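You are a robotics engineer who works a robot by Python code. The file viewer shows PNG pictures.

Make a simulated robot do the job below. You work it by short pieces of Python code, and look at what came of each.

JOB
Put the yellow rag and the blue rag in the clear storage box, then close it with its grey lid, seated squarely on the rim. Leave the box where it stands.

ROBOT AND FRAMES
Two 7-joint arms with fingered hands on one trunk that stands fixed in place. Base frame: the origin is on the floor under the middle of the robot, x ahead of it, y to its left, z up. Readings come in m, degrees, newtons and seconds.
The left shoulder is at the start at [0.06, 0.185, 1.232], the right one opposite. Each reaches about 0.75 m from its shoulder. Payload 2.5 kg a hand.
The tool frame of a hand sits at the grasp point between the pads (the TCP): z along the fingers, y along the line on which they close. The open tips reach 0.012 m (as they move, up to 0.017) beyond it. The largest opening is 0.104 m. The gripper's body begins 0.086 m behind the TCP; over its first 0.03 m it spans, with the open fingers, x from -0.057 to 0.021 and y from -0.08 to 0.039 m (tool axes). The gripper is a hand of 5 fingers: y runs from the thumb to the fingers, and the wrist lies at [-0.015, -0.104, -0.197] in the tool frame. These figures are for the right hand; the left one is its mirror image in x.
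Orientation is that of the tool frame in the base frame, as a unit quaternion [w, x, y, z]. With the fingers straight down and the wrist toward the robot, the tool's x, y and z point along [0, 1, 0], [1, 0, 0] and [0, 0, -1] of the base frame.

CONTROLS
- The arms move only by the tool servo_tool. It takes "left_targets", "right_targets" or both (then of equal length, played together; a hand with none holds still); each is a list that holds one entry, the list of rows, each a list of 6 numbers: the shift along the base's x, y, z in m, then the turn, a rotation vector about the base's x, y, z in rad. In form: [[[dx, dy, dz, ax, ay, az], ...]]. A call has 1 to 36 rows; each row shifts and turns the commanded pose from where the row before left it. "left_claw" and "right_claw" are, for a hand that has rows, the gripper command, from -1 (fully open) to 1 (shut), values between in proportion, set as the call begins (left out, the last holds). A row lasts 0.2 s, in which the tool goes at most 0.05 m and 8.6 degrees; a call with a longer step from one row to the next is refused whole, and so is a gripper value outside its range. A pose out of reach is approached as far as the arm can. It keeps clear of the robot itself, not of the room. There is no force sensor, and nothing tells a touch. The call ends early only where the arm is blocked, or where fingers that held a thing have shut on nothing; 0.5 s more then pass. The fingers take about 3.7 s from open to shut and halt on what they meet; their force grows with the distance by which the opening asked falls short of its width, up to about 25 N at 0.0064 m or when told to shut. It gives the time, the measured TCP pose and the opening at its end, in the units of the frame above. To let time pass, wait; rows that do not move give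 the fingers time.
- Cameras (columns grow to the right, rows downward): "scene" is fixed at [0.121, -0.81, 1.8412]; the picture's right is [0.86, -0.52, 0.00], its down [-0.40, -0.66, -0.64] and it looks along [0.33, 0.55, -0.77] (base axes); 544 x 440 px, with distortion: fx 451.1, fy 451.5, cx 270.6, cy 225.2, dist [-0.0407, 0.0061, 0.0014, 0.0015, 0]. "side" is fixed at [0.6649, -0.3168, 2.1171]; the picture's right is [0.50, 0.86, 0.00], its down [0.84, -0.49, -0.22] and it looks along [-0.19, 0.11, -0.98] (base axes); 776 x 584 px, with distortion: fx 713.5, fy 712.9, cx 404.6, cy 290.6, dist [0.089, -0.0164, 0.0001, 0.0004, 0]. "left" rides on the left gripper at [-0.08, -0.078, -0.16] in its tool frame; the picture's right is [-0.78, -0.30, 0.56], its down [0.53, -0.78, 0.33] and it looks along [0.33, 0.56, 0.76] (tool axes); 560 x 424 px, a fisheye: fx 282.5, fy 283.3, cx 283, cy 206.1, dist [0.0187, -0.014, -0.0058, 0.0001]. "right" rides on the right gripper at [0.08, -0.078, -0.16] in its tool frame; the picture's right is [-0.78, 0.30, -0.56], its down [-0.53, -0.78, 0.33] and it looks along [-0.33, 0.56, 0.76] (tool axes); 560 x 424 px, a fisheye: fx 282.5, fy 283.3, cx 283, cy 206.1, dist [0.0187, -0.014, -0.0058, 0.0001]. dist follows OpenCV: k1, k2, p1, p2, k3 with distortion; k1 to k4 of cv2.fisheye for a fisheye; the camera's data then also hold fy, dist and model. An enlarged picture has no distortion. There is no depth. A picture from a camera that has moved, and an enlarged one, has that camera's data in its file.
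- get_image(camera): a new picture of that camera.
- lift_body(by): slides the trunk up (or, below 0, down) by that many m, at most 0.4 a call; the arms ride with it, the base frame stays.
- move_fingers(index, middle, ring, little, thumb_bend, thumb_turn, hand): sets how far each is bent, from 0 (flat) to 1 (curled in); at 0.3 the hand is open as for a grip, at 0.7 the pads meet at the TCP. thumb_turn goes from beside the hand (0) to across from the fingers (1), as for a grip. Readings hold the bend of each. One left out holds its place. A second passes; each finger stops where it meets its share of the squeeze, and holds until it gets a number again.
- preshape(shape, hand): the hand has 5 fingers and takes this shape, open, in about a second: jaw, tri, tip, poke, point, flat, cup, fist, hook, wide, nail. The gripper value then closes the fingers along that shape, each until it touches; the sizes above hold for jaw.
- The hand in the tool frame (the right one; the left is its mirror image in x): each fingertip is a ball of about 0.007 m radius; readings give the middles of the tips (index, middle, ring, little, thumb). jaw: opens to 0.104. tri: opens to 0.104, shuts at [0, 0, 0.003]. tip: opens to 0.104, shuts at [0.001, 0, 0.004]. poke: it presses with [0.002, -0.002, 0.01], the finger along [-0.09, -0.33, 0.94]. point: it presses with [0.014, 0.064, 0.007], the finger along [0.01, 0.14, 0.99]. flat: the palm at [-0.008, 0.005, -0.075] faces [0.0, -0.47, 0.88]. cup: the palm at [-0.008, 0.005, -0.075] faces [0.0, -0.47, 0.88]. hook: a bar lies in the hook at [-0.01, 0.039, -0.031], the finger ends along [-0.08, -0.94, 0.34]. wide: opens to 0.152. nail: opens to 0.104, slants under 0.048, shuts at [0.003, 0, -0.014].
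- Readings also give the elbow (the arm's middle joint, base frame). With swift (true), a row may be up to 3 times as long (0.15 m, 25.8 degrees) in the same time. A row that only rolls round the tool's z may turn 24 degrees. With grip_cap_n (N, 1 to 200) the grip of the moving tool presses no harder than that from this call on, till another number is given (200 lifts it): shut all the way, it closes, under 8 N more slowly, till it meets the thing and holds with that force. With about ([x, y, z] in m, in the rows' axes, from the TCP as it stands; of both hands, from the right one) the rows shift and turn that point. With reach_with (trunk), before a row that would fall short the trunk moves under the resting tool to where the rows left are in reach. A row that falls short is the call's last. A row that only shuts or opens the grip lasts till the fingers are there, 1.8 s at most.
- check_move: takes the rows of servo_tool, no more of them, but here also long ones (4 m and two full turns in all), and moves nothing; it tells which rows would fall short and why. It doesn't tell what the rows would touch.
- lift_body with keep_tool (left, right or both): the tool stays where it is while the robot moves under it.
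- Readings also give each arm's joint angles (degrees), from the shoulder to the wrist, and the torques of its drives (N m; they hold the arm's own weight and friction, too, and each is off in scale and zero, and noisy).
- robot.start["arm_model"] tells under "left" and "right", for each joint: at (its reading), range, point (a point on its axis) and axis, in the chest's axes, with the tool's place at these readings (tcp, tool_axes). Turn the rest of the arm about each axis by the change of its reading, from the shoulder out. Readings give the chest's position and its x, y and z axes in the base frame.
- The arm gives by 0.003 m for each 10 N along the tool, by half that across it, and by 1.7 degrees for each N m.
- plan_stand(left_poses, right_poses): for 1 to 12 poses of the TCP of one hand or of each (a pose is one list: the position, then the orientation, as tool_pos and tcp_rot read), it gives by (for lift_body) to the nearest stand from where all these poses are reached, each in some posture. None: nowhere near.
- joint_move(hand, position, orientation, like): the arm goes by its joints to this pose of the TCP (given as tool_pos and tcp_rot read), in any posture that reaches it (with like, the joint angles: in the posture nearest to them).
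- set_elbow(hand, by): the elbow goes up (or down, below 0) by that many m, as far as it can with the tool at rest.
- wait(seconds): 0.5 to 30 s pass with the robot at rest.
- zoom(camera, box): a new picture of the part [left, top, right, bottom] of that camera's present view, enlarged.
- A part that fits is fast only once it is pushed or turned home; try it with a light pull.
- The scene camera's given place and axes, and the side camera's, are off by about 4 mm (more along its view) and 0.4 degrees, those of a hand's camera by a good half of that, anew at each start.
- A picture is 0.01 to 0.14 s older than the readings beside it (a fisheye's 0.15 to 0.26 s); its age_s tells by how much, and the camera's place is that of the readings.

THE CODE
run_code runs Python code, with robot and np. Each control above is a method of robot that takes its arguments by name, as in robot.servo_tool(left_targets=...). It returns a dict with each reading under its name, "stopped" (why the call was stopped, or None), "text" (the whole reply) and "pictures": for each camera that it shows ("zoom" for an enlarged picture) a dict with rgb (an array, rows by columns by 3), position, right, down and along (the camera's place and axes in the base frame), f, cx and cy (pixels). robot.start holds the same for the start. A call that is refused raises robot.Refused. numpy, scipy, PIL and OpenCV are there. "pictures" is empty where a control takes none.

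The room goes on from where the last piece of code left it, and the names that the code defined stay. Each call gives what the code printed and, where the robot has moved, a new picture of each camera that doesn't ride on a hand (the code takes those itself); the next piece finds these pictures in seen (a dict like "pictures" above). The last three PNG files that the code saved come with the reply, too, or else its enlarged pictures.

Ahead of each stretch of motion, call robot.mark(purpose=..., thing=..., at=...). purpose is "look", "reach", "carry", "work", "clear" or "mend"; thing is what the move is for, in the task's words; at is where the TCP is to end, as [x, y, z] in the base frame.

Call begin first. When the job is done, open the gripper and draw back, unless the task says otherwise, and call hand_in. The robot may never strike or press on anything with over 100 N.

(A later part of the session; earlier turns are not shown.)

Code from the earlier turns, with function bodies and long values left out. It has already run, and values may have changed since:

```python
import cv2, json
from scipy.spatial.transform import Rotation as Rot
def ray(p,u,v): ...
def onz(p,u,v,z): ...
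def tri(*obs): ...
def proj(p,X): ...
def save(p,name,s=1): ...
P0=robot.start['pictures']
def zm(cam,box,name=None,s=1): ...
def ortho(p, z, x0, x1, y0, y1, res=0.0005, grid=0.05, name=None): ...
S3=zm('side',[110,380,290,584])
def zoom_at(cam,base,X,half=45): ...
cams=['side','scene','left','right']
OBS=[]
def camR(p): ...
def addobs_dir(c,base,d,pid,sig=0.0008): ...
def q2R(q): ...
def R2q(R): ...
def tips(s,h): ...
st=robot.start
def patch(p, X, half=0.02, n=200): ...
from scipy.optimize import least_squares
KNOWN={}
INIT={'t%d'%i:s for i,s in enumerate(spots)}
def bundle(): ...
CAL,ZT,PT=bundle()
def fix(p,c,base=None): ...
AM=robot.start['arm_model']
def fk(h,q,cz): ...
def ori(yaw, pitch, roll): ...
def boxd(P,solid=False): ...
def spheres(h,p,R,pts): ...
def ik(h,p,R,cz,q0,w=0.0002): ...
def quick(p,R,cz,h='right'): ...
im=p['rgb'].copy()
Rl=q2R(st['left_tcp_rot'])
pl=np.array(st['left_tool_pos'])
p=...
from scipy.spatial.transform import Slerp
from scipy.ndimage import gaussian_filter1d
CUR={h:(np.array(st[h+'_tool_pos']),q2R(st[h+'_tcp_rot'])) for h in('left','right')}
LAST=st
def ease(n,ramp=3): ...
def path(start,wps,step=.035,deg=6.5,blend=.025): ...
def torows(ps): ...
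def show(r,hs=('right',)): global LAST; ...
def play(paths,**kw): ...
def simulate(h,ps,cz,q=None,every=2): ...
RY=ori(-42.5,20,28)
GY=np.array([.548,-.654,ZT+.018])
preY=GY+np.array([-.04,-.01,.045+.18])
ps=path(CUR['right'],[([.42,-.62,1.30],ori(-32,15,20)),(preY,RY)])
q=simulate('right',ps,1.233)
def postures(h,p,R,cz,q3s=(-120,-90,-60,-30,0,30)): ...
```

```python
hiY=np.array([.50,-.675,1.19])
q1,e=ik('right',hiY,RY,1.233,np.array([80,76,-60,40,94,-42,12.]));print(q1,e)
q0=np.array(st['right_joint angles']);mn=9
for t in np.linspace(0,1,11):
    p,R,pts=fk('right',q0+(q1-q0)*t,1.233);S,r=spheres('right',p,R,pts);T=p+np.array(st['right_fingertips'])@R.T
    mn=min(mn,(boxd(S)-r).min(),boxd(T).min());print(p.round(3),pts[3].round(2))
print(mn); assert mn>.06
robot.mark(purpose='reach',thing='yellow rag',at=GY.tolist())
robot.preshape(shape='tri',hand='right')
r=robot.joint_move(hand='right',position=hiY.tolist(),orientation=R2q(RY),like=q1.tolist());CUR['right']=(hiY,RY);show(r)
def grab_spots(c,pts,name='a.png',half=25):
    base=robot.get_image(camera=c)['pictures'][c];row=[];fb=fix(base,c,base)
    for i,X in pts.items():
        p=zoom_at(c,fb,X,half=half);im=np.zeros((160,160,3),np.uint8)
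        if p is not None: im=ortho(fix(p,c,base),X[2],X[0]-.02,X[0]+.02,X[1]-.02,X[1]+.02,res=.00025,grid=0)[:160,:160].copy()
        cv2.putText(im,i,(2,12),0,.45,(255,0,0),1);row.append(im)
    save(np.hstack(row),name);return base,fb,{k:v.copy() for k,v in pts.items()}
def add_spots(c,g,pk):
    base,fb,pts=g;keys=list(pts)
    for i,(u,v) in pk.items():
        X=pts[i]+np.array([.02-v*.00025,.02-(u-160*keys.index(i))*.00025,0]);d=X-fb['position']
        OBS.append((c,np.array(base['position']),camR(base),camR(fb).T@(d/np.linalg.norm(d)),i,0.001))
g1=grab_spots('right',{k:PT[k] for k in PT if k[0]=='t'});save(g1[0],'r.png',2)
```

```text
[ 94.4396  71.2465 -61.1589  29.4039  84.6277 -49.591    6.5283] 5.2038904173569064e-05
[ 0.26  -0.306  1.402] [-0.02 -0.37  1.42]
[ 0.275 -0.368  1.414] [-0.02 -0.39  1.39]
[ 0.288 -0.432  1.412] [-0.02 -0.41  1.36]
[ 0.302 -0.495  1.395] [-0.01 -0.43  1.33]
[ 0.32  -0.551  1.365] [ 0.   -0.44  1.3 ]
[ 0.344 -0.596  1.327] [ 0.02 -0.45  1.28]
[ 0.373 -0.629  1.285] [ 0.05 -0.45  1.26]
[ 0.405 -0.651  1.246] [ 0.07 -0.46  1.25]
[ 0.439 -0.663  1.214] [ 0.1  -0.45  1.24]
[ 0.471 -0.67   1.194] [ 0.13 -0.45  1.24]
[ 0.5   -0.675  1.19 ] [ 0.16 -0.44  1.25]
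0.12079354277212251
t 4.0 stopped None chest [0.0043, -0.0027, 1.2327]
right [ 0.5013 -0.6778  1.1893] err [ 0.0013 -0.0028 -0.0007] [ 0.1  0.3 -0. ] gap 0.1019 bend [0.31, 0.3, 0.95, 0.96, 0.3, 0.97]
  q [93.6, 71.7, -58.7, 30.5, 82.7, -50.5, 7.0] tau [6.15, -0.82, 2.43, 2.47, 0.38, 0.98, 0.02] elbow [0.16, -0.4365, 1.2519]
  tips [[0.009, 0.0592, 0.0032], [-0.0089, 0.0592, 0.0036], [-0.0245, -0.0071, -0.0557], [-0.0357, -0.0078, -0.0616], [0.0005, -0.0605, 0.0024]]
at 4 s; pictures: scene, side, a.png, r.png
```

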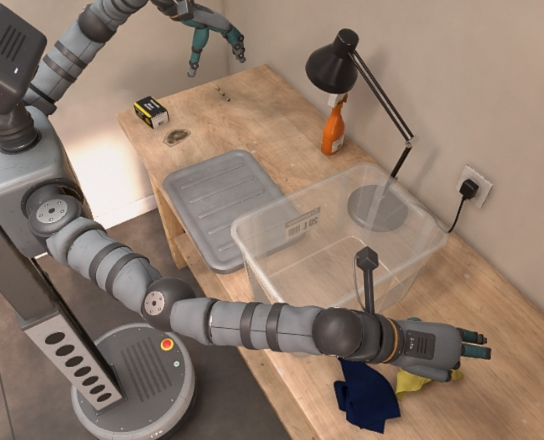

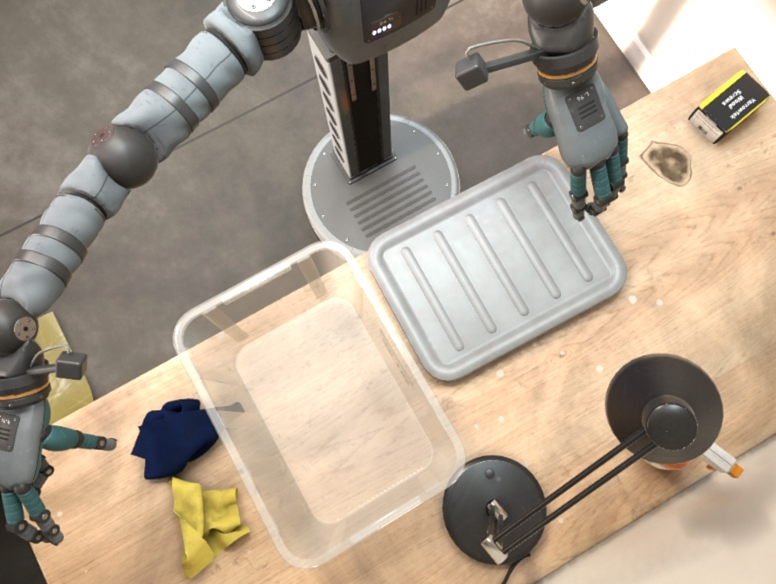

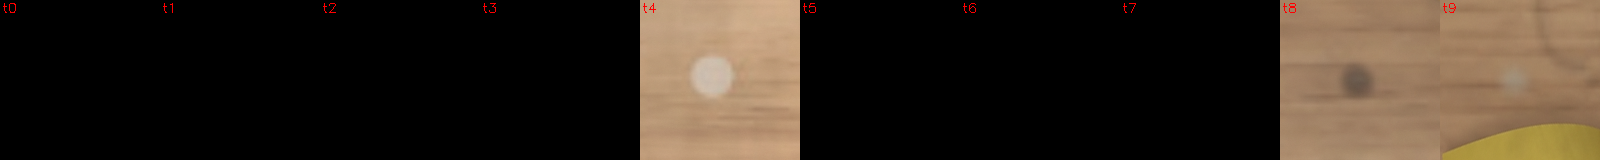

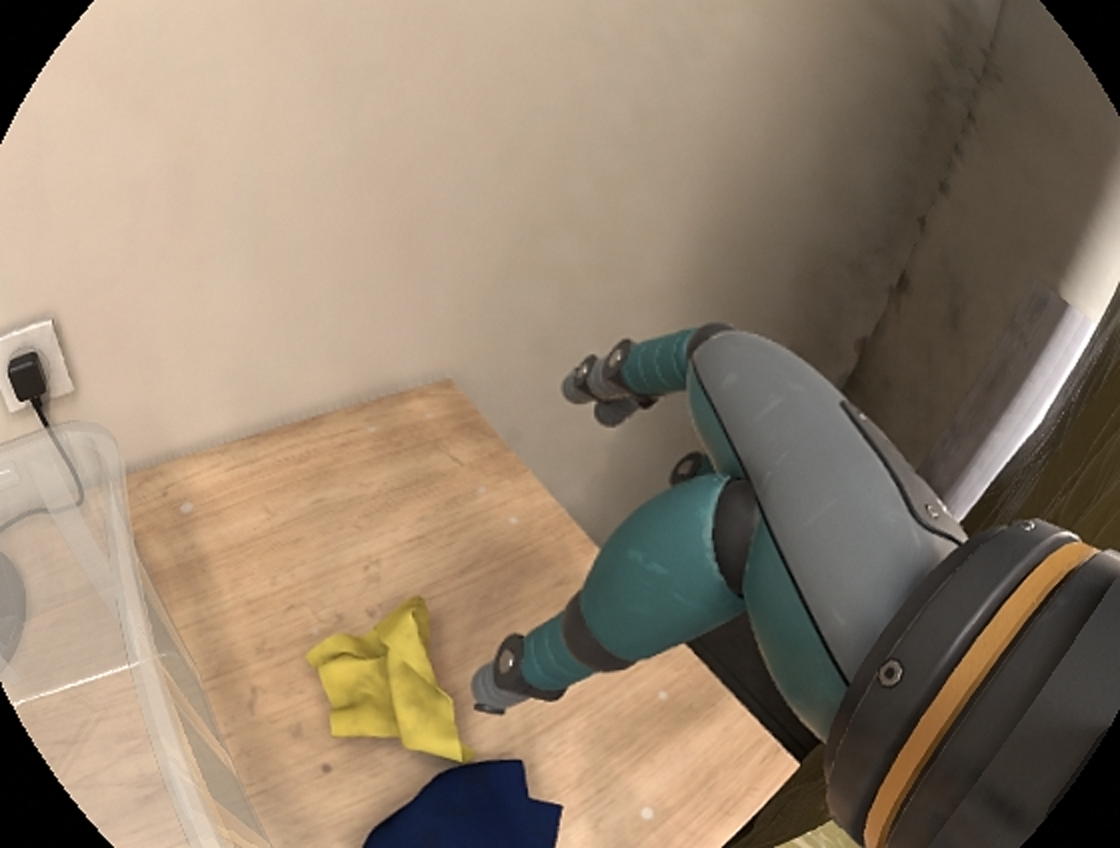

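```python
add_spots('right',g1,{'t4':(712,76),'t8':(1357,81),'t9':(1514,80)})
CAL,ZT,PT=bundle()
f1=fix(g1[0],'right',g1[0])
for k,(u,v) in {'t10':(186,509),'t11':(514,520),'t12':(663,695)}.items(): INIT[k]=onz(f1,(u-.5)/2,(v-.5)/2,ZT)
g1b=grab_spots('right',{k:INIT[k] for k in('t10','t11','t12')},'b.png')
ps=[(hiY-[0,0,d],RY) for d in(0,.06,.12,.18)]
for (p,R),d in zip(ps,(0,.06,.12,.18)): simulate('right',[(p,R)],1.233-d)
r=robot.lift_body(by=-0.18)
for h in CUR: CUR[h]=(CUR[h][0]-[0,0,.18],CUR[h][1])
show(r,('left','right'))
g2=grab_spots('right',{**{k:PT[k] for k in('t4','t8','t9')},**{k:INIT[k] for k in('t10','t11','t12')}});save(g2[0],'r.png',2)
```

```text
cost 13.221888750934838 n 184 table 0.8787113079701355 +- 0.0019409273837713292
side [-0.0008 -0.002  -0.0003] [-0.1729  0.2343 -0.1224]
scene [-0.0017  0.0006  0.0046] [-0.1229 -0.1619  0.2064]
left [-0.0022  0.0021 -0.0011] [-0.1755  0.043   0.0579]
right [-0.0011 -0.0039 -0.0022] [0.1985 0.0822 0.0561]
0 [ 0.5   -0.675  1.19 ] [ 93.  71. -59.  29.  83. -50.   6.] e0.000 L0.518 arm0.158 hand0.178 [ 0.16 -0.44  1.25]
0 [ 0.5   -0.675  1.13 ] [ 93.  71. -59.  29.  83. -50.   6.] e0.000 L0.518 arm0.112 hand0.134 [ 0.16 -0.44  1.19]
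0 [ 0.5   -0.675  1.07 ] [ 93.  71. -59.  29.  83. -50.   6.] e0.000 L0.518 arm0.076 hand0.092 [ 0.16 -0.44  1.13]
0 [ 0.5   -0.675  1.01 ] [ 93.  71. -59.  29.  83. -50.   6.] e0.000 L0.518 arm0.060 hand0.047 [ 0.16 -0.44  1.07]
t 6.7 stopped None chest [0.0038, -0.0023, 1.0525]
left [0.4728 0.004  1.1403] err [-0.0016 -0.0012  0.0021] [0. 0. 0.] gap 0.1037 bend [0.3, 0.3, 0.3, 0.3, 0.3, 0.97]
  q [119.7, 11.2, -68.0, 72.2, 76.3, -107.1, 57.6] tau [9.32, 1.92, 3.76, -1.09, -0.67, 0.55, 0.07] elbow [0.2877, 0.218, 1.1927]
  tips [[-0.0057, 0.0586, 0.0033], [0.0112, 0.0592, 0.0036], [0.028, 0.0593, 0.0], [0.043, 0.057, -0.0191], [0.0001, -0.0588, 0.0024]]
right [ 0.5009 -0.6772  1.0109] err [ 0.0009 -0.0022  0.0009] [-0.   0.1  0. ] gap 0.1019 bend [0.31, 0.3, 0.95, 0.96, 0.3, 0.97]
  q [93.7, 71.8, -58.9, 30.5, 82.9, -50.5, 7.0] tau [6.26, -0.84, 2.43, 2.41, 0.44, 1.01, -0.03] elbow [0.1597, -0.4359, 1.0712]
  tips [[0.009, 0.0592, 0.0032], [-0.0089, 0.0592, 0.0036], [-0.0245, -0.0071, -0.0557], [-0.0357, -0.0078, -0.0616], [0.0005, -0.0605, 0.0024]]
at 7 s; pictures: scene, side, b.png, a.png, r.png
```

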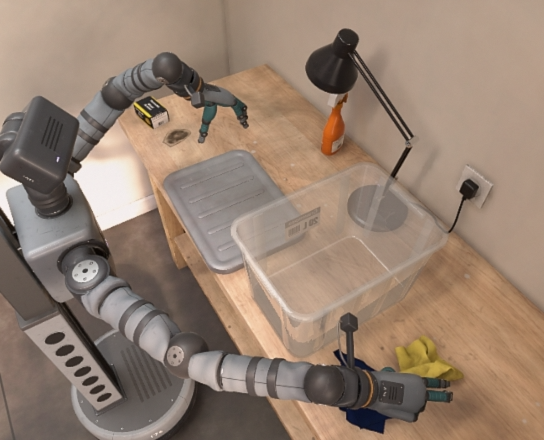

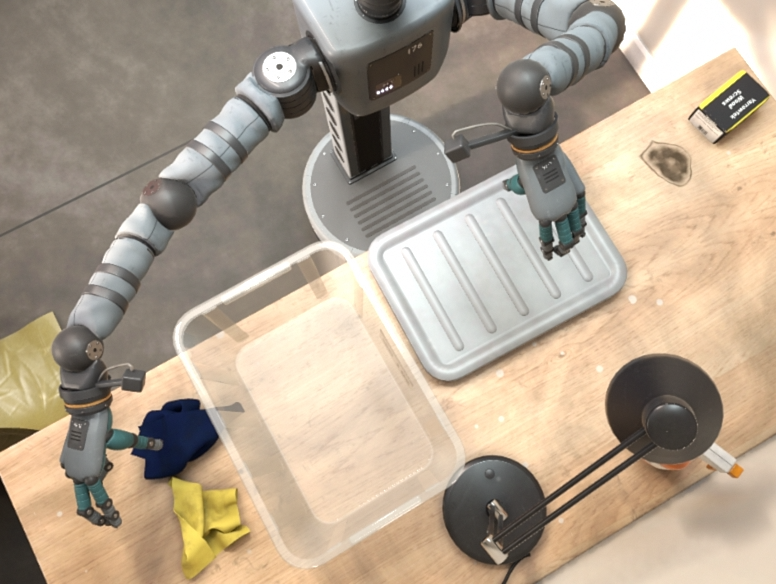

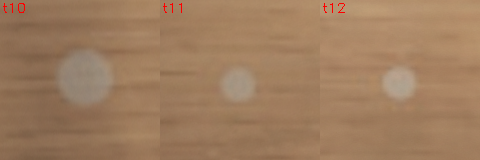

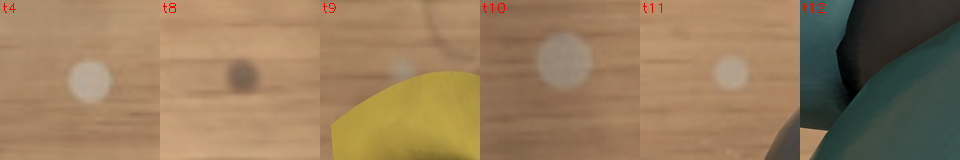

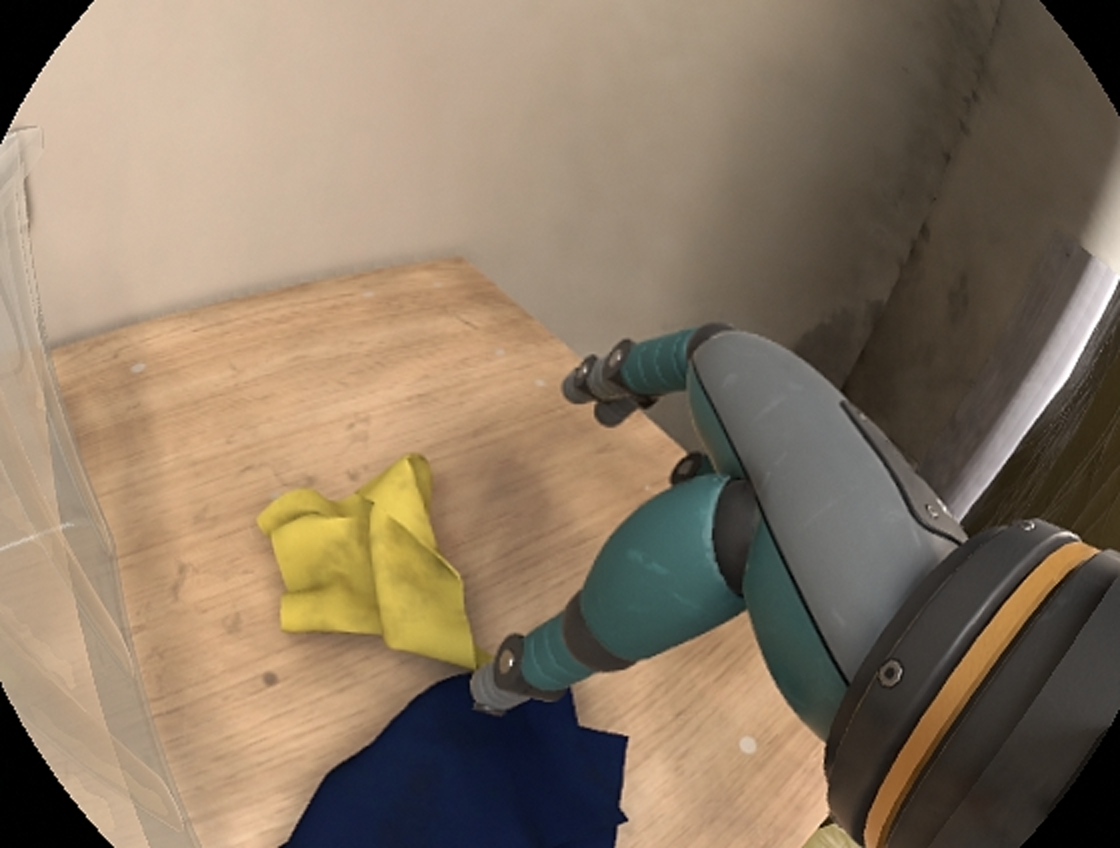

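```python
add_spots('right',g1b,{'t10':(85,77),'t11':(238,85)})
add_spots('right',g2,{'t4':(90,82),'t8':(242,76),'t9':(402,72),'t10':(564,61),'t11':(730,74)})
def bundle():
    ids=sorted({o[4] for o in OBS if o[4] not in KNOWN})
    fr=sorted({tuple(o[1]) for o in OBS if o[0] in('left','right')});n0=25+3*len(ids)
    x0=np.concatenate([np.zeros(24),[0.879]]+[PT.get(i,INIT[i]) for i in ids]+[np.zeros(6*len(fr))])
    def res(x):
        r=[];C={c:x[6*k:6*k+6] for k,c in enumerate(cams)};Pt={i:x[25+3*k:28+3*k] for k,i in enumerate(ids)};Pt.update(KNOWN)
        F={f:x[n0+6*k:n0+6*k+6] for k,f in enumerate(fr)}
        for c in cams:
            s=1 if c in('side','scene') else .6
            r+=list(C[c][:3]/(np.array([.003,.003,.005])*s))+list(C[c][3:]/(np.radians(.3)*s))
        for f in fr: r+=list(F[f][:3]/.001)+list(F[f][3:]/np.radians(.1))
        for c,o,Rc,d,pid,sig in OBS:
            e=C[c]+F.get(tuple(o),0)
            R=Rc@cv2.Rodrigues(e[3:])[0]; v=R.T@(Pt[pid]-o-Rc@e[:3]); r+=list((v/np.linalg.norm(v)-d)/sig)
        for i in ids:
            if i[0]=='t': r.append((Pt[i][2]-x[24])/.0002)
        return np.array(r)
    s=least_squares(res,x0,x_scale=0.003)
    cov=np.linalg.inv(s.jac.T@s.jac)
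    C={c:s.x[6*k:6*k+6] for k,c in enumerate(cams)}
    print('cost',s.cost,'n',len(s.fun),'table',s.x[24],'+-',cov[24,24]**.5)
    for c in cams: print(c,C[c][:3],np.degrees(C[c][3:]))
    return C,s.x[24],{i:s.x[25+3*k:28+3*k] for k,i in enumerate(ids)}
CAL,ZT,PT=bundle()
gl=grab_spots('left',{k:PT[k] for k in('t0','t1','t2','t3','t5','t7')},'b.png')
RY=ori(-42.5,20,28);GY=np.array([.548,-.656,ZT+.016])
im=ortho(fix(S3,'side'),0.892,0.38,0.70,-0.78,-0.5,res=.0004)
def mk(im,X,x1,y1,res,r=.007,col=(255,0,0)): cv2.circle(im,(int((y1-X[1])/res),int((x1-X[0])/res)),int(r/res),col,1)
for g in(.042,.008):
    T=GY+np.array([[.009,g,.0035],[-.009,g,.004],[0,-g,.003]])@RY.T;print(T-[0,0,ZT])
    for X in T: mk(im,X,.70,-.5,.0004)
save(im,'a.png')
ps=path(CUR['right'],[(GY+[-.002,0,.06],RY),(GY+[0,0,.008],RY)],step=.025)
simulate('right',ps,1.053);print(robot.check_move(right_targets=[torows(ps+[(GY,RY)])])['text'])
```

```text
cost 13.481157511026275 n 231 table 0.8797974717402286 +- 0.001898819118932366
side [-0.0005 -0.0017  0.0002] [-0.1348  0.1955 -0.0787]
scene [-0.002   0.0007  0.0052] [-0.1135 -0.1603  0.2409]
left [-0.0018  0.0016 -0.0012] [-0.1216  0.0757  0.0643]
right [-0.0011 -0.0032 -0.0023] [0.1236 0.104  0.0745]
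[[ 0.5798 -0.6814  0.03  ]
 [ 0.5694 -0.6931  0.0211]
 [ 0.5251 -0.6241  0.0008]]
[[ 0.56   -0.6558  0.0197]
 [ 0.5495 -0.6675  0.0109]
 [ 0.545  -0.6497  0.0111]]
0 [ 0.5   -0.675  1.01 ] [ 93.  71. -59.  29.  83. -50.   6.] e0.000 L0.518 arm0.060 hand0.047 [ 0.16 -0.44  1.07]
2 [ 0.511 -0.67   0.997] [ 91.  70. -59.  29.  84. -48.   7.] e0.000 L0.518 arm0.050 hand0.036 [ 0.17 -0.43  1.06]
4 [ 0.537 -0.66   0.963] [ 85.  66. -58.  27.  87. -42.   7.] e0.000 L0.520 arm0.033 hand0.017 [ 0.18 -0.43  1.05]
6 [ 0.547 -0.656  0.921] [ 78.  64. -56.  24.  92. -37.   4.] e0.000 L0.522 arm0.033 hand0.027 [ 0.19 -0.42  1.04]
8 [ 0.548 -0.656  0.904] [ 75.  63. -55.  22.  95. -35.   1.] e0.000 L0.523 arm0.033 hand0.028 [ 0.2  -0.42  1.03]
every row is in reach
right fingertips at the last pose, as now bent (base frame): [[0.589, -0.694, 0.915], [0.579, -0.706, 0.906], [0.499, -0.672, 0.928], [0.488, -0.679, 0.927], [0.514, -0.611, 0.876]]
at 7 s; pictures: scene, side, b.png, a.png
```

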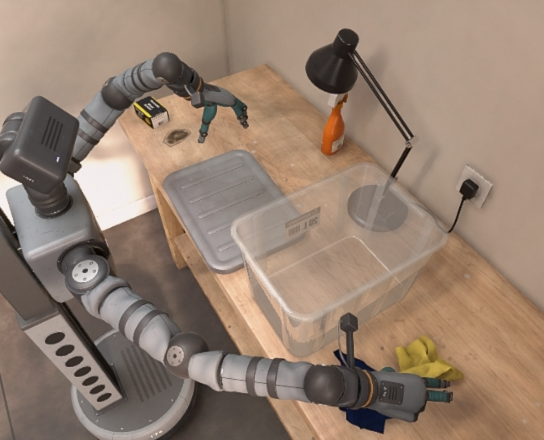

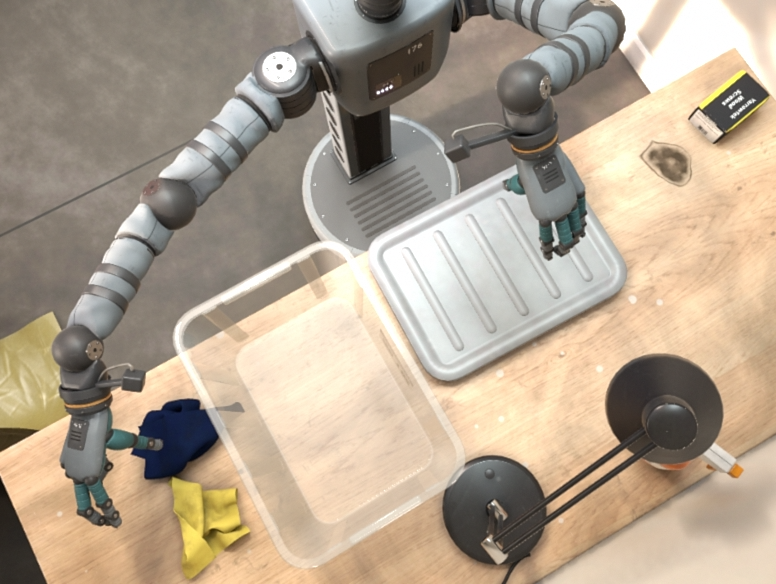

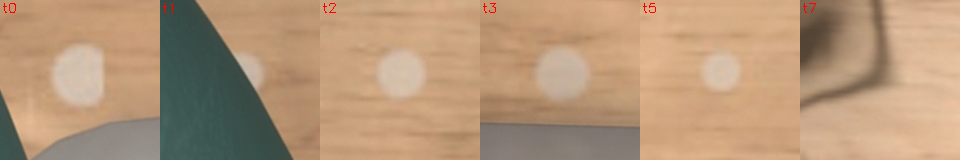

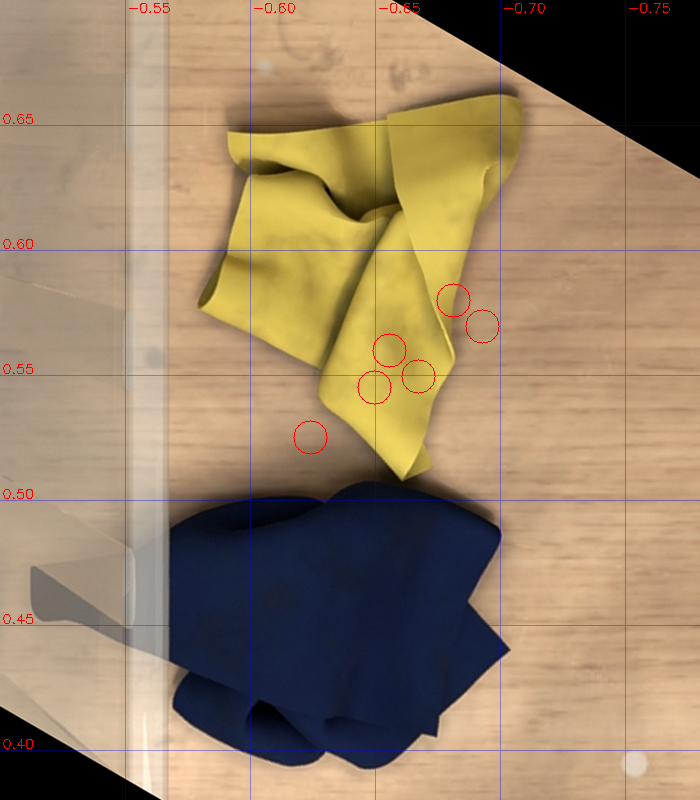

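```python
add_spots('left',gl,{'t0':(81,75),'t2':(401,74),'t3':(562,73),'t5':(721,71),'t7':(881,80)})
CAL,ZT,PT=bundle()
RY=ori(-48,16,29);GY=np.array([.546,-.655,ZT+.015])
ps=path(CUR['right'],[(GY+[-.012,-.003,.055],RY),(GY+[0,0,.006],RY)],step=.022)
simulate('right',ps+[(GY,RY)],1.053,every=1)
c=robot.check_move(right_targets=[torows(ps+[(GY,RY)])])['text'];print(c);assert 'every row' in c
L,da,dh,w=quick(GY,RY,1.053);assert min(da,dh)>.018
r=play({'right':ps},right_claw=-0.35)
save(robot.get_image(camera='right')['pictures']['right'],'r.png',2)
zm('side',[70,320,270,584],'a.png',1.3);
```

```text
cost 14.636319232778948 n 252 table 0.8801620278903062 +- 0.0018004397055052534
side [-0.0003 -0.0018  0.0004] [-0.1398  0.1854 -0.0832]
scene [-0.002   0.0007  0.0053] [-0.1103 -0.1519  0.2282]
left [-0.0018  0.002  -0.0011] [-0.1154  0.0932  0.1029]
right [-0.0011 -0.0033 -0.0023] [0.1319 0.1136 0.0736]
0 [ 0.5   -0.675  1.01 ] [ 93.  71. -59.  29.  83. -50.   6.] e0.000 L0.518 arm0.060 hand0.047 [ 0.16 -0.44  1.07]
1 [ 0.502 -0.674  1.007] [ 93.  71. -59.  30.  83. -50.   7.] e0.000 L0.518 arm0.058 hand0.045 [ 0.16 -0.43  1.07]
2 [ 0.507 -0.672  0.998] [ 91.  71. -59.  30.  84. -48.   9.] e0.000 L0.517 arm0.053 hand0.039 [ 0.16 -0.43  1.06]
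3 [ 0.515 -0.668  0.984] [ 88.  70. -60.  31.  84. -46.  12.] e0.000 L0.517 arm0.045 hand0.030 [ 0.17 -0.43  1.06]
4 [ 0.524 -0.663  0.967] [ 86.  69. -61.  31.  84. -44.  15.] e0.000 L0.517 arm0.038 hand0.023 [ 0.17 -0.43  1.05]
5 [ 0.532 -0.659  0.95 ] [ 83.  68. -61.  30.  84. -42.  16.] e0.000 L0.518 arm0.034 hand0.020 [ 0.18 -0.43  1.05]
6 [ 0.538 -0.657  0.931] [ 81.  66. -61.  28.  86. -40.  16.] e0.000 L0.519 arm0.033 hand0.024 [ 0.18 -0.43  1.04]
7 [ 0.543 -0.656  0.915] [ 78.  65. -60.  26.  88. -38.  14.] e0.000 L0.520 arm0.030 hand0.030 [ 0.19 -0.42  1.04]
8 [ 0.545 -0.655  0.905] [ 77.  64. -59.  25.  89. -37.  13.] e0.000 L0.521 arm0.028 hand0.030 [ 0.19 -0.42  1.03]
9 [ 0.546 -0.655  0.901] [ 77.  63. -59.  24.  89. -36.  12.] e0.000 L0.522 arm0.027 hand0.030 [ 0.2  -0.42  1.03]
10 [ 0.546 -0.655  0.895] [ 76.  63. -59.  24.  90. -36.  11.] e0.000 L0.522 arm0.027 hand0.031 [ 0.2  -0.42  1.03]
every row is in reach
right fingertips at the last pose, as now bent (base frame): [[0.585, -0.696, 0.911], [0.574, -0.707, 0.902], [0.497, -0.67, 0.928], [0.486, -0.676, 0.927], [0.514, -0.607, 0.879]]
t 9.0 stopped None chest [0.0026, -0.0011, 1.0538]
right [ 0.5464 -0.6582  0.9029] err [ 0.0004 -0.0032  0.0017] [ 0.3 -0.  -0.1] gap 0.0707 bend [0.43, 0.43, 0.95, 0.96, 0.43, 0.99]
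  q [76.3, 63.6, -56.5, 24.4, 87.9, -36.9, 11.8] tau [6.05, -0.09, 1.25, 1.33, 0.11, 0.24, -0.21] elbow [0.1909, -0.4185, 1.0352]
  tips [[0.0085, 0.0422, 0.0037], [-0.0091, 0.0421, 0.0042], [-0.0247, -0.0063, -0.0565], [-0.0369, -0.0081, -0.0604], [0.0007, -0.0424, 0.0034]]
at 9 s; pictures: scene, side, r.png, a.png
```

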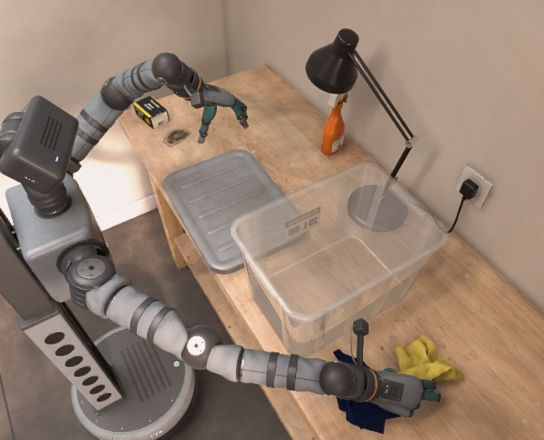

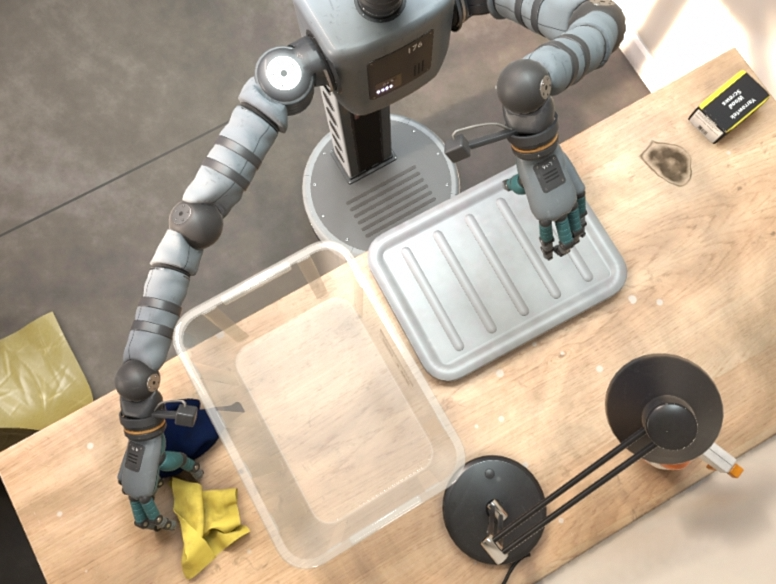

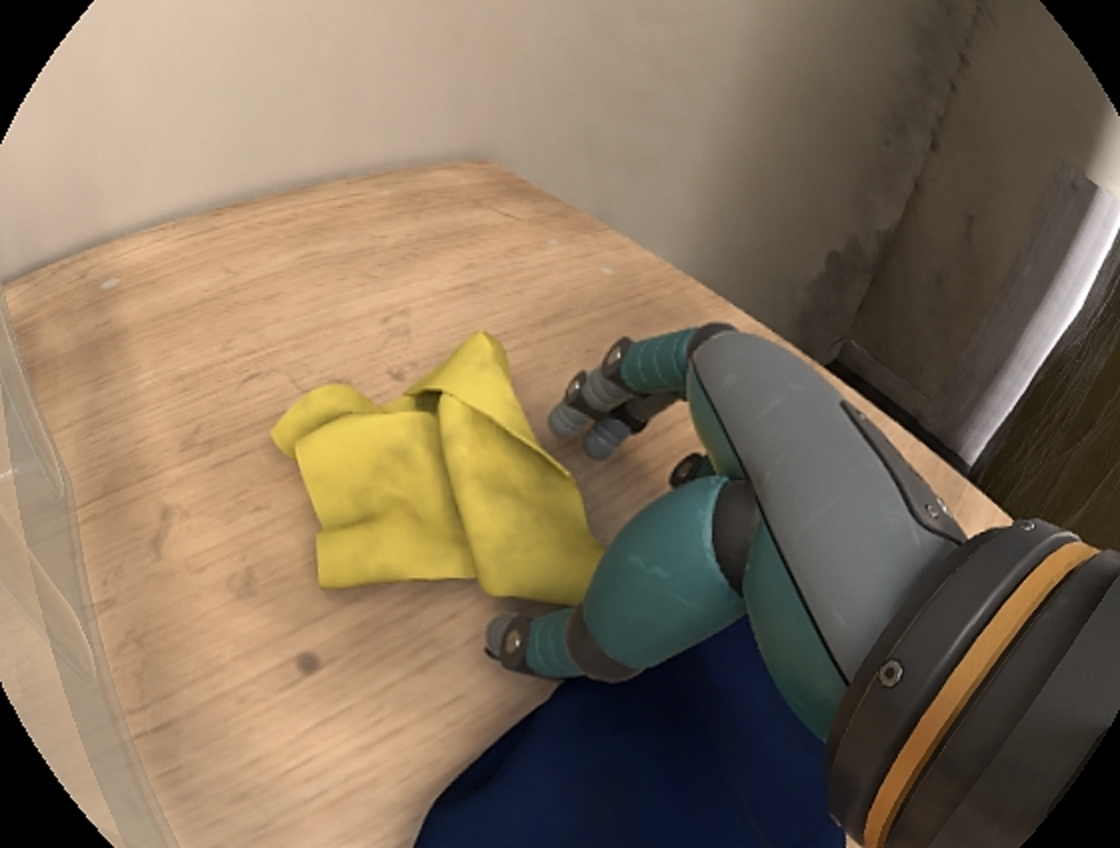

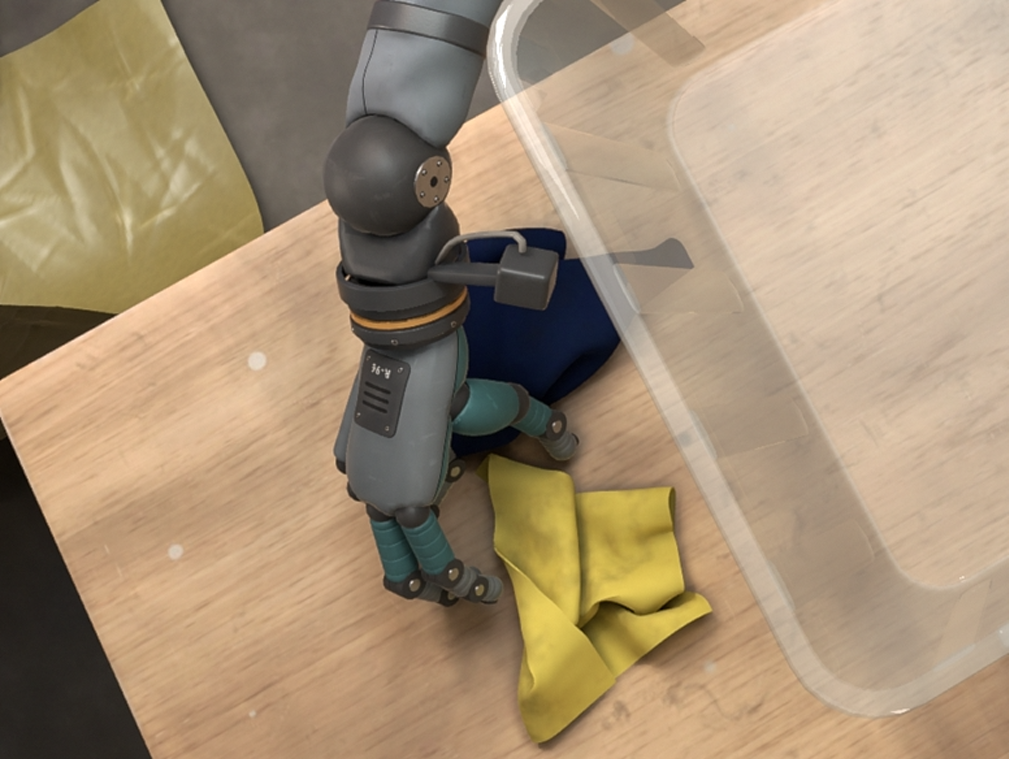

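```python
g3=grab_spots('right',{k:PT[k] for k in('t8','t10','t11')},'b.png')
pS=zoom_at('side',P0['side'],tips(LAST,'right')[4],half=60);KX=[tips(LAST,'right')[i] for i in(4,0)]
pa=[patch(pS,X) for X in KX];save(np.hstack([a[0] for a in pa]),'c.png')
p0=CUR['right'][0]
ps=[(p0+np.array([.001,.001,-.0075])*min(1,i/9),RY) for i in range(15)]
r=play({'right':ps},right_claw=1)
save(robot.get_image(camera='right')['pictures']['right'],'r.png',2)
```

```text
t 14.9 stopped None chest [0.0029, -0.001, 1.0537]
right [ 0.5486 -0.656   0.8979] err [ 0.0016 -0.002   0.0042] [-0.2 -0.5 -0.2] gap 0.0 bend [0.71, 0.71, 1.0, 1.0, 0.7, 1.0]
  q [74.7, 63.8, -56.2, 25.5, 88.1, -35.5, 12.6] tau [4.54, 1.04, 0.53, 0.76, -0.2, -0.41, -0.19] elbow [0.1913, -0.4196, 1.0264]
  tips [[0.0085, 0.0009, 0.004], [-0.0079, 0.0023, 0.0052], [-0.0248, -0.0047, -0.0658], [-0.0367, -0.0065, -0.0705], [0.0001, -0.0096, 0.0043]]
at 15 s; pictures: scene, side, b.png, c.png, r.png
```

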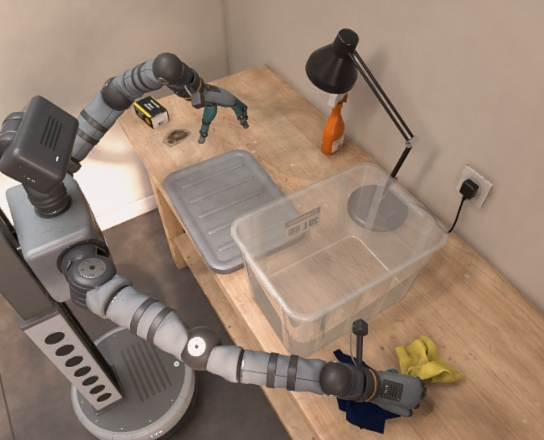

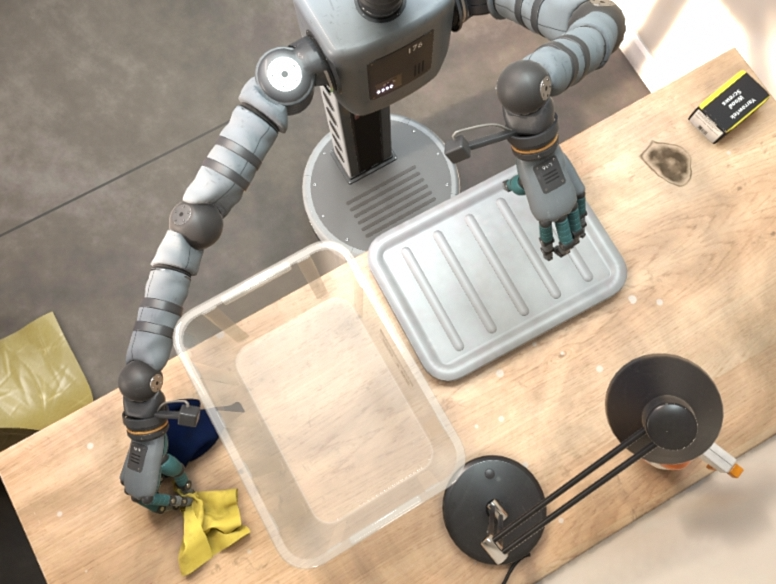

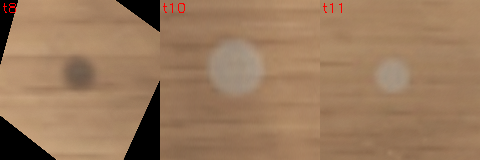

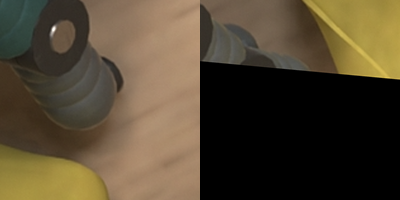

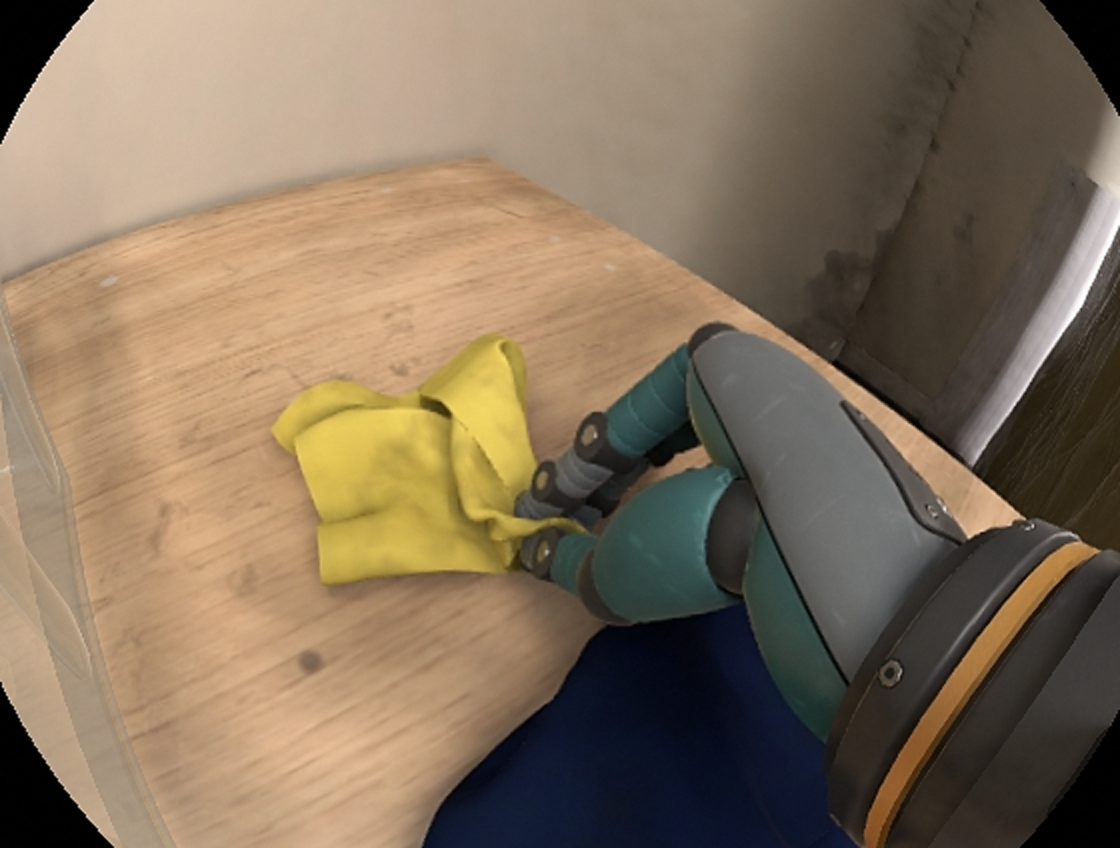

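```python
add_spots('right',g3,{'t8':(79,73),'t10':(236,67),'t11':(392,76)})
KNOWN['k20']=KX[0];d=pa[0][1][93,78]-P0['side']['position'];addobs_dir('side',P0['side'],d,'k20',sig=.0015/np.linalg.norm(d))
UP=(np.array([.445,-.635,1.355]),ori(-35,48,25))
ps=path(CUR['right'],[([.505,-.672,1.01],ori(-44,20,28)),([.485,-.66,1.19],ori(-40,34,27)),UP],step=.035)
q=simulate('right',ps,1.053)
REL=(np.array([.57,-.385,1.16]),ori(-18,25,10))
ps2=path(UP,[([.545,-.42,1.35],ori(-20,45,15)),REL]);simulate('right',ps2,1.053,q)
c=robot.check_move(right_targets=[torows(ps)])['text'];print(c);assert 'every row' in c
robot.mark(purpose='carry',thing='yellow rag',at=REL[0].tolist())
r=play({'right':ps})
save(robot.get_image(camera='right')['pictures']['right'],'r.png',2)
save(robot.get_image(camera='left')['pictures']['left'],'l.png',2)
```

```text
0 [ 0.547 -0.654  0.894] [ 75.  63. -56.  24.  88. -36.  11.] e0.000 L0.522 arm0.026 hand0.030 [ 0.2  -0.42  1.03]
2 [ 0.539 -0.658  0.917] [ 76.  66. -57.  29.  86. -38.  14.] e0.000 L0.518 arm0.035 hand0.030 [ 0.18 -0.43  1.03]
4 [ 0.518 -0.666  0.975] [ 84.  71. -57.  34.  82. -45.  15.] e0.000 L0.514 arm0.044 hand0.025 [ 0.16 -0.44  1.05]
6 [ 0.502 -0.67   1.04 ] [ 94.  73. -57.  37.  75. -51.  15.] e0.000 L0.511 arm0.057 hand0.056 [ 0.15 -0.44  1.07]
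8 [ 0.494 -0.666  1.106] [104.  72. -56.  40.  67. -55.  18.] e0.000 L0.507 arm0.075 hand0.093 [ 0.15 -0.44  1.09]
10 [ 0.486 -0.661  1.173] [115.  68. -56.  38.  59. -59.  17.] e0.000 L0.509 arm0.097 hand0.127 [ 0.16 -0.43  1.11]
12 [ 0.473 -0.653  1.238] [126.  64. -57.  35.  53. -61.  14.] e0.000 L0.512 arm0.121 hand0.170 [ 0.16 -0.42  1.14]
14 [ 0.458 -0.643  1.303] [137.  57. -58.  28.  48. -61.  10.] e0.000 L0.519 arm0.140 hand0.216 [ 0.16 -0.4   1.18]
16 [ 0.447 -0.636  1.349] [148.  46. -59.   9.  46. -56.   1.] e0.001 L0.527 arm0.167 hand0.251 [ 0.16 -0.37  1.23]
17 [ 0.445 -0.635  1.355] [148.  46. -59.   9.  46. -55.   1.] e0.002 L0.527 arm0.169 hand0.256 [ 0.16 -0.37  1.23]
0 [ 0.445 -0.635  1.355] [148.  46. -59.   9.  46. -55.   1.] e0.002 L0.527 arm0.169 hand0.256 [ 0.16 -0.37  1.23]
2 [ 0.455 -0.613  1.354] [143.  51. -59.  24.  46. -61.   8.] e0.000 L0.522 arm0.151 hand0.251 [ 0.16 -0.38  1.21]
4 [ 0.481 -0.558  1.353] [136.  54. -59.  41.  48. -67.  17.] e0.000 L0.506 arm0.133 hand0.244 [ 0.17 -0.39  1.18]
6 [ 0.508 -0.499  1.352] [132.  52. -60.  49.  50. -70.  22.] e0.000 L0.494 arm0.119 hand0.244 [ 0.19 -0.39  1.18]
8 [ 0.535 -0.441  1.348] [130.  48. -60.  53.  51. -72.  26.] e0.000 L0.488 arm0.107 hand0.246 [ 0.2  -0.38  1.18]
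10 [ 0.551 -0.412  1.306] [124.  50. -61.  60.  53. -75.  29.] e0.000 L0.475 arm0.094 hand0.222 [ 0.21 -0.38  1.17]
12 [ 0.559 -0.4    1.243] [118.  54. -62.  68.  57. -76.  31.] e0.000 L0.458 arm0.082 hand0.181 [ 0.21 -0.39  1.14]
14 [ 0.567 -0.389  1.183] [112.  57. -63.  72.  60. -77.  33.] e0.000 L0.447 arm0.061 hand0.135 [ 0.21 -0.4   1.12]
16 [ 0.57  -0.385  1.16 ] [110.  58. -64.  74.  61. -76.  34.] e0.000 L0.444 arm0.052 hand0.118 [ 0.21 -0.4   1.11]
right hand would fall short: row 16 (row 16: the arm is stretched; short by 0.01 m and 1.0 degrees; the last pose is in reach with the trunk moved by 0.1 m; with reach_with the robot looks for a place from which the rows are in reach)
right fingertips at the last pose, as now bent (base frame): [[0.453, -0.631, 1.357], [0.445, -0.643, 1.351], [0.38, -0.638, 1.382], [0.37, -0.645, 1.378], [0.444, -0.63, 1.346]]
Traceback (most recent call last):
  File "code19", line 9, in <module>
    c=robot.check_move(right_targets=[torows(ps)])['text'];print(c);assert 'every row' in c
                                                                           ^^^^^^^^^^^^^^^^
AssertionError
at 15 s; pictures: scene, side
```

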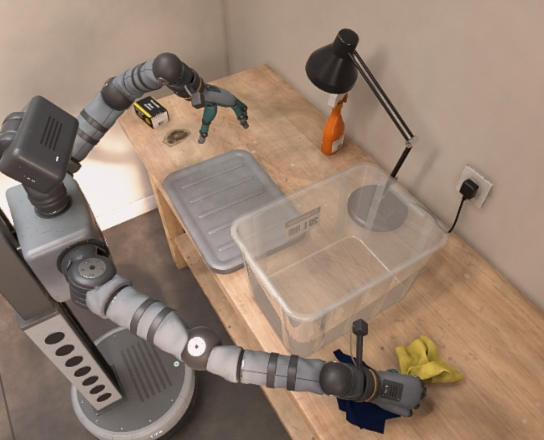

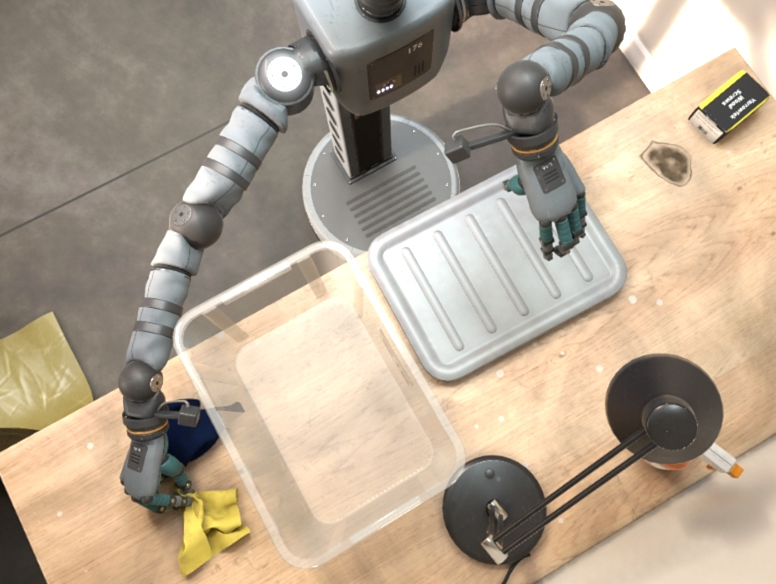

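```python
UP=(np.array([.45,-.615,1.355]),ori(-35,58,22))
ps=path(CUR['right'],[([.505,-.672,1.01],ori(-44,20,28)),([.485,-.66,1.19],ori(-40,38,27)),UP],step=.035)
c=robot.check_move(right_targets=[torows(ps)])['text'];print(c);assert 'every row' in c
robot.mark(purpose='carry',thing='yellow rag',at=REL[0].tolist())
r=play({'right':ps})
save(robot.get_image(camera='right')['pictures']['right'],'r.png',2)
save(robot.get_image(camera='left')['pictures']['left'],'l.png',2)
```

```text
every row is in reach
right fingertips at the last pose, as now bent (base frame): [[0.457, -0.611, 1.357], [0.45, -0.624, 1.352], [0.382, -0.61, 1.375], [0.372, -0.617, 1.371], [0.45, -0.611, 1.346]]
t 19.3 stopped None chest [0.0033, -0.0032, 1.0526]
right [ 0.4491 -0.6155  1.354 ] err [-0.0009 -0.0005 -0.001 ] [ 0.  -0.3 -0. ] gap 0.0 bend [0.7, 0.71, 1.0, 1.0, 0.7, 1.0]
  q [128.7, 65.2, -55.3, 55.5, 40.6, -59.2, 25.1] tau [5.15, -6.57, 1.62, 2.13, -0.05, 1.12, -0.02] elbow [0.1551, -0.4252, 1.1393]
  tips [[0.0085, 0.0009, 0.004], [-0.0089, 0.0013, 0.0035], [-0.0248, -0.0047, -0.0658], [-0.0367, -0.0065, -0.0705], [0.0001, -0.0096, 0.0043]]
at 21 s; pictures: scene, side, r.png, l.png
```

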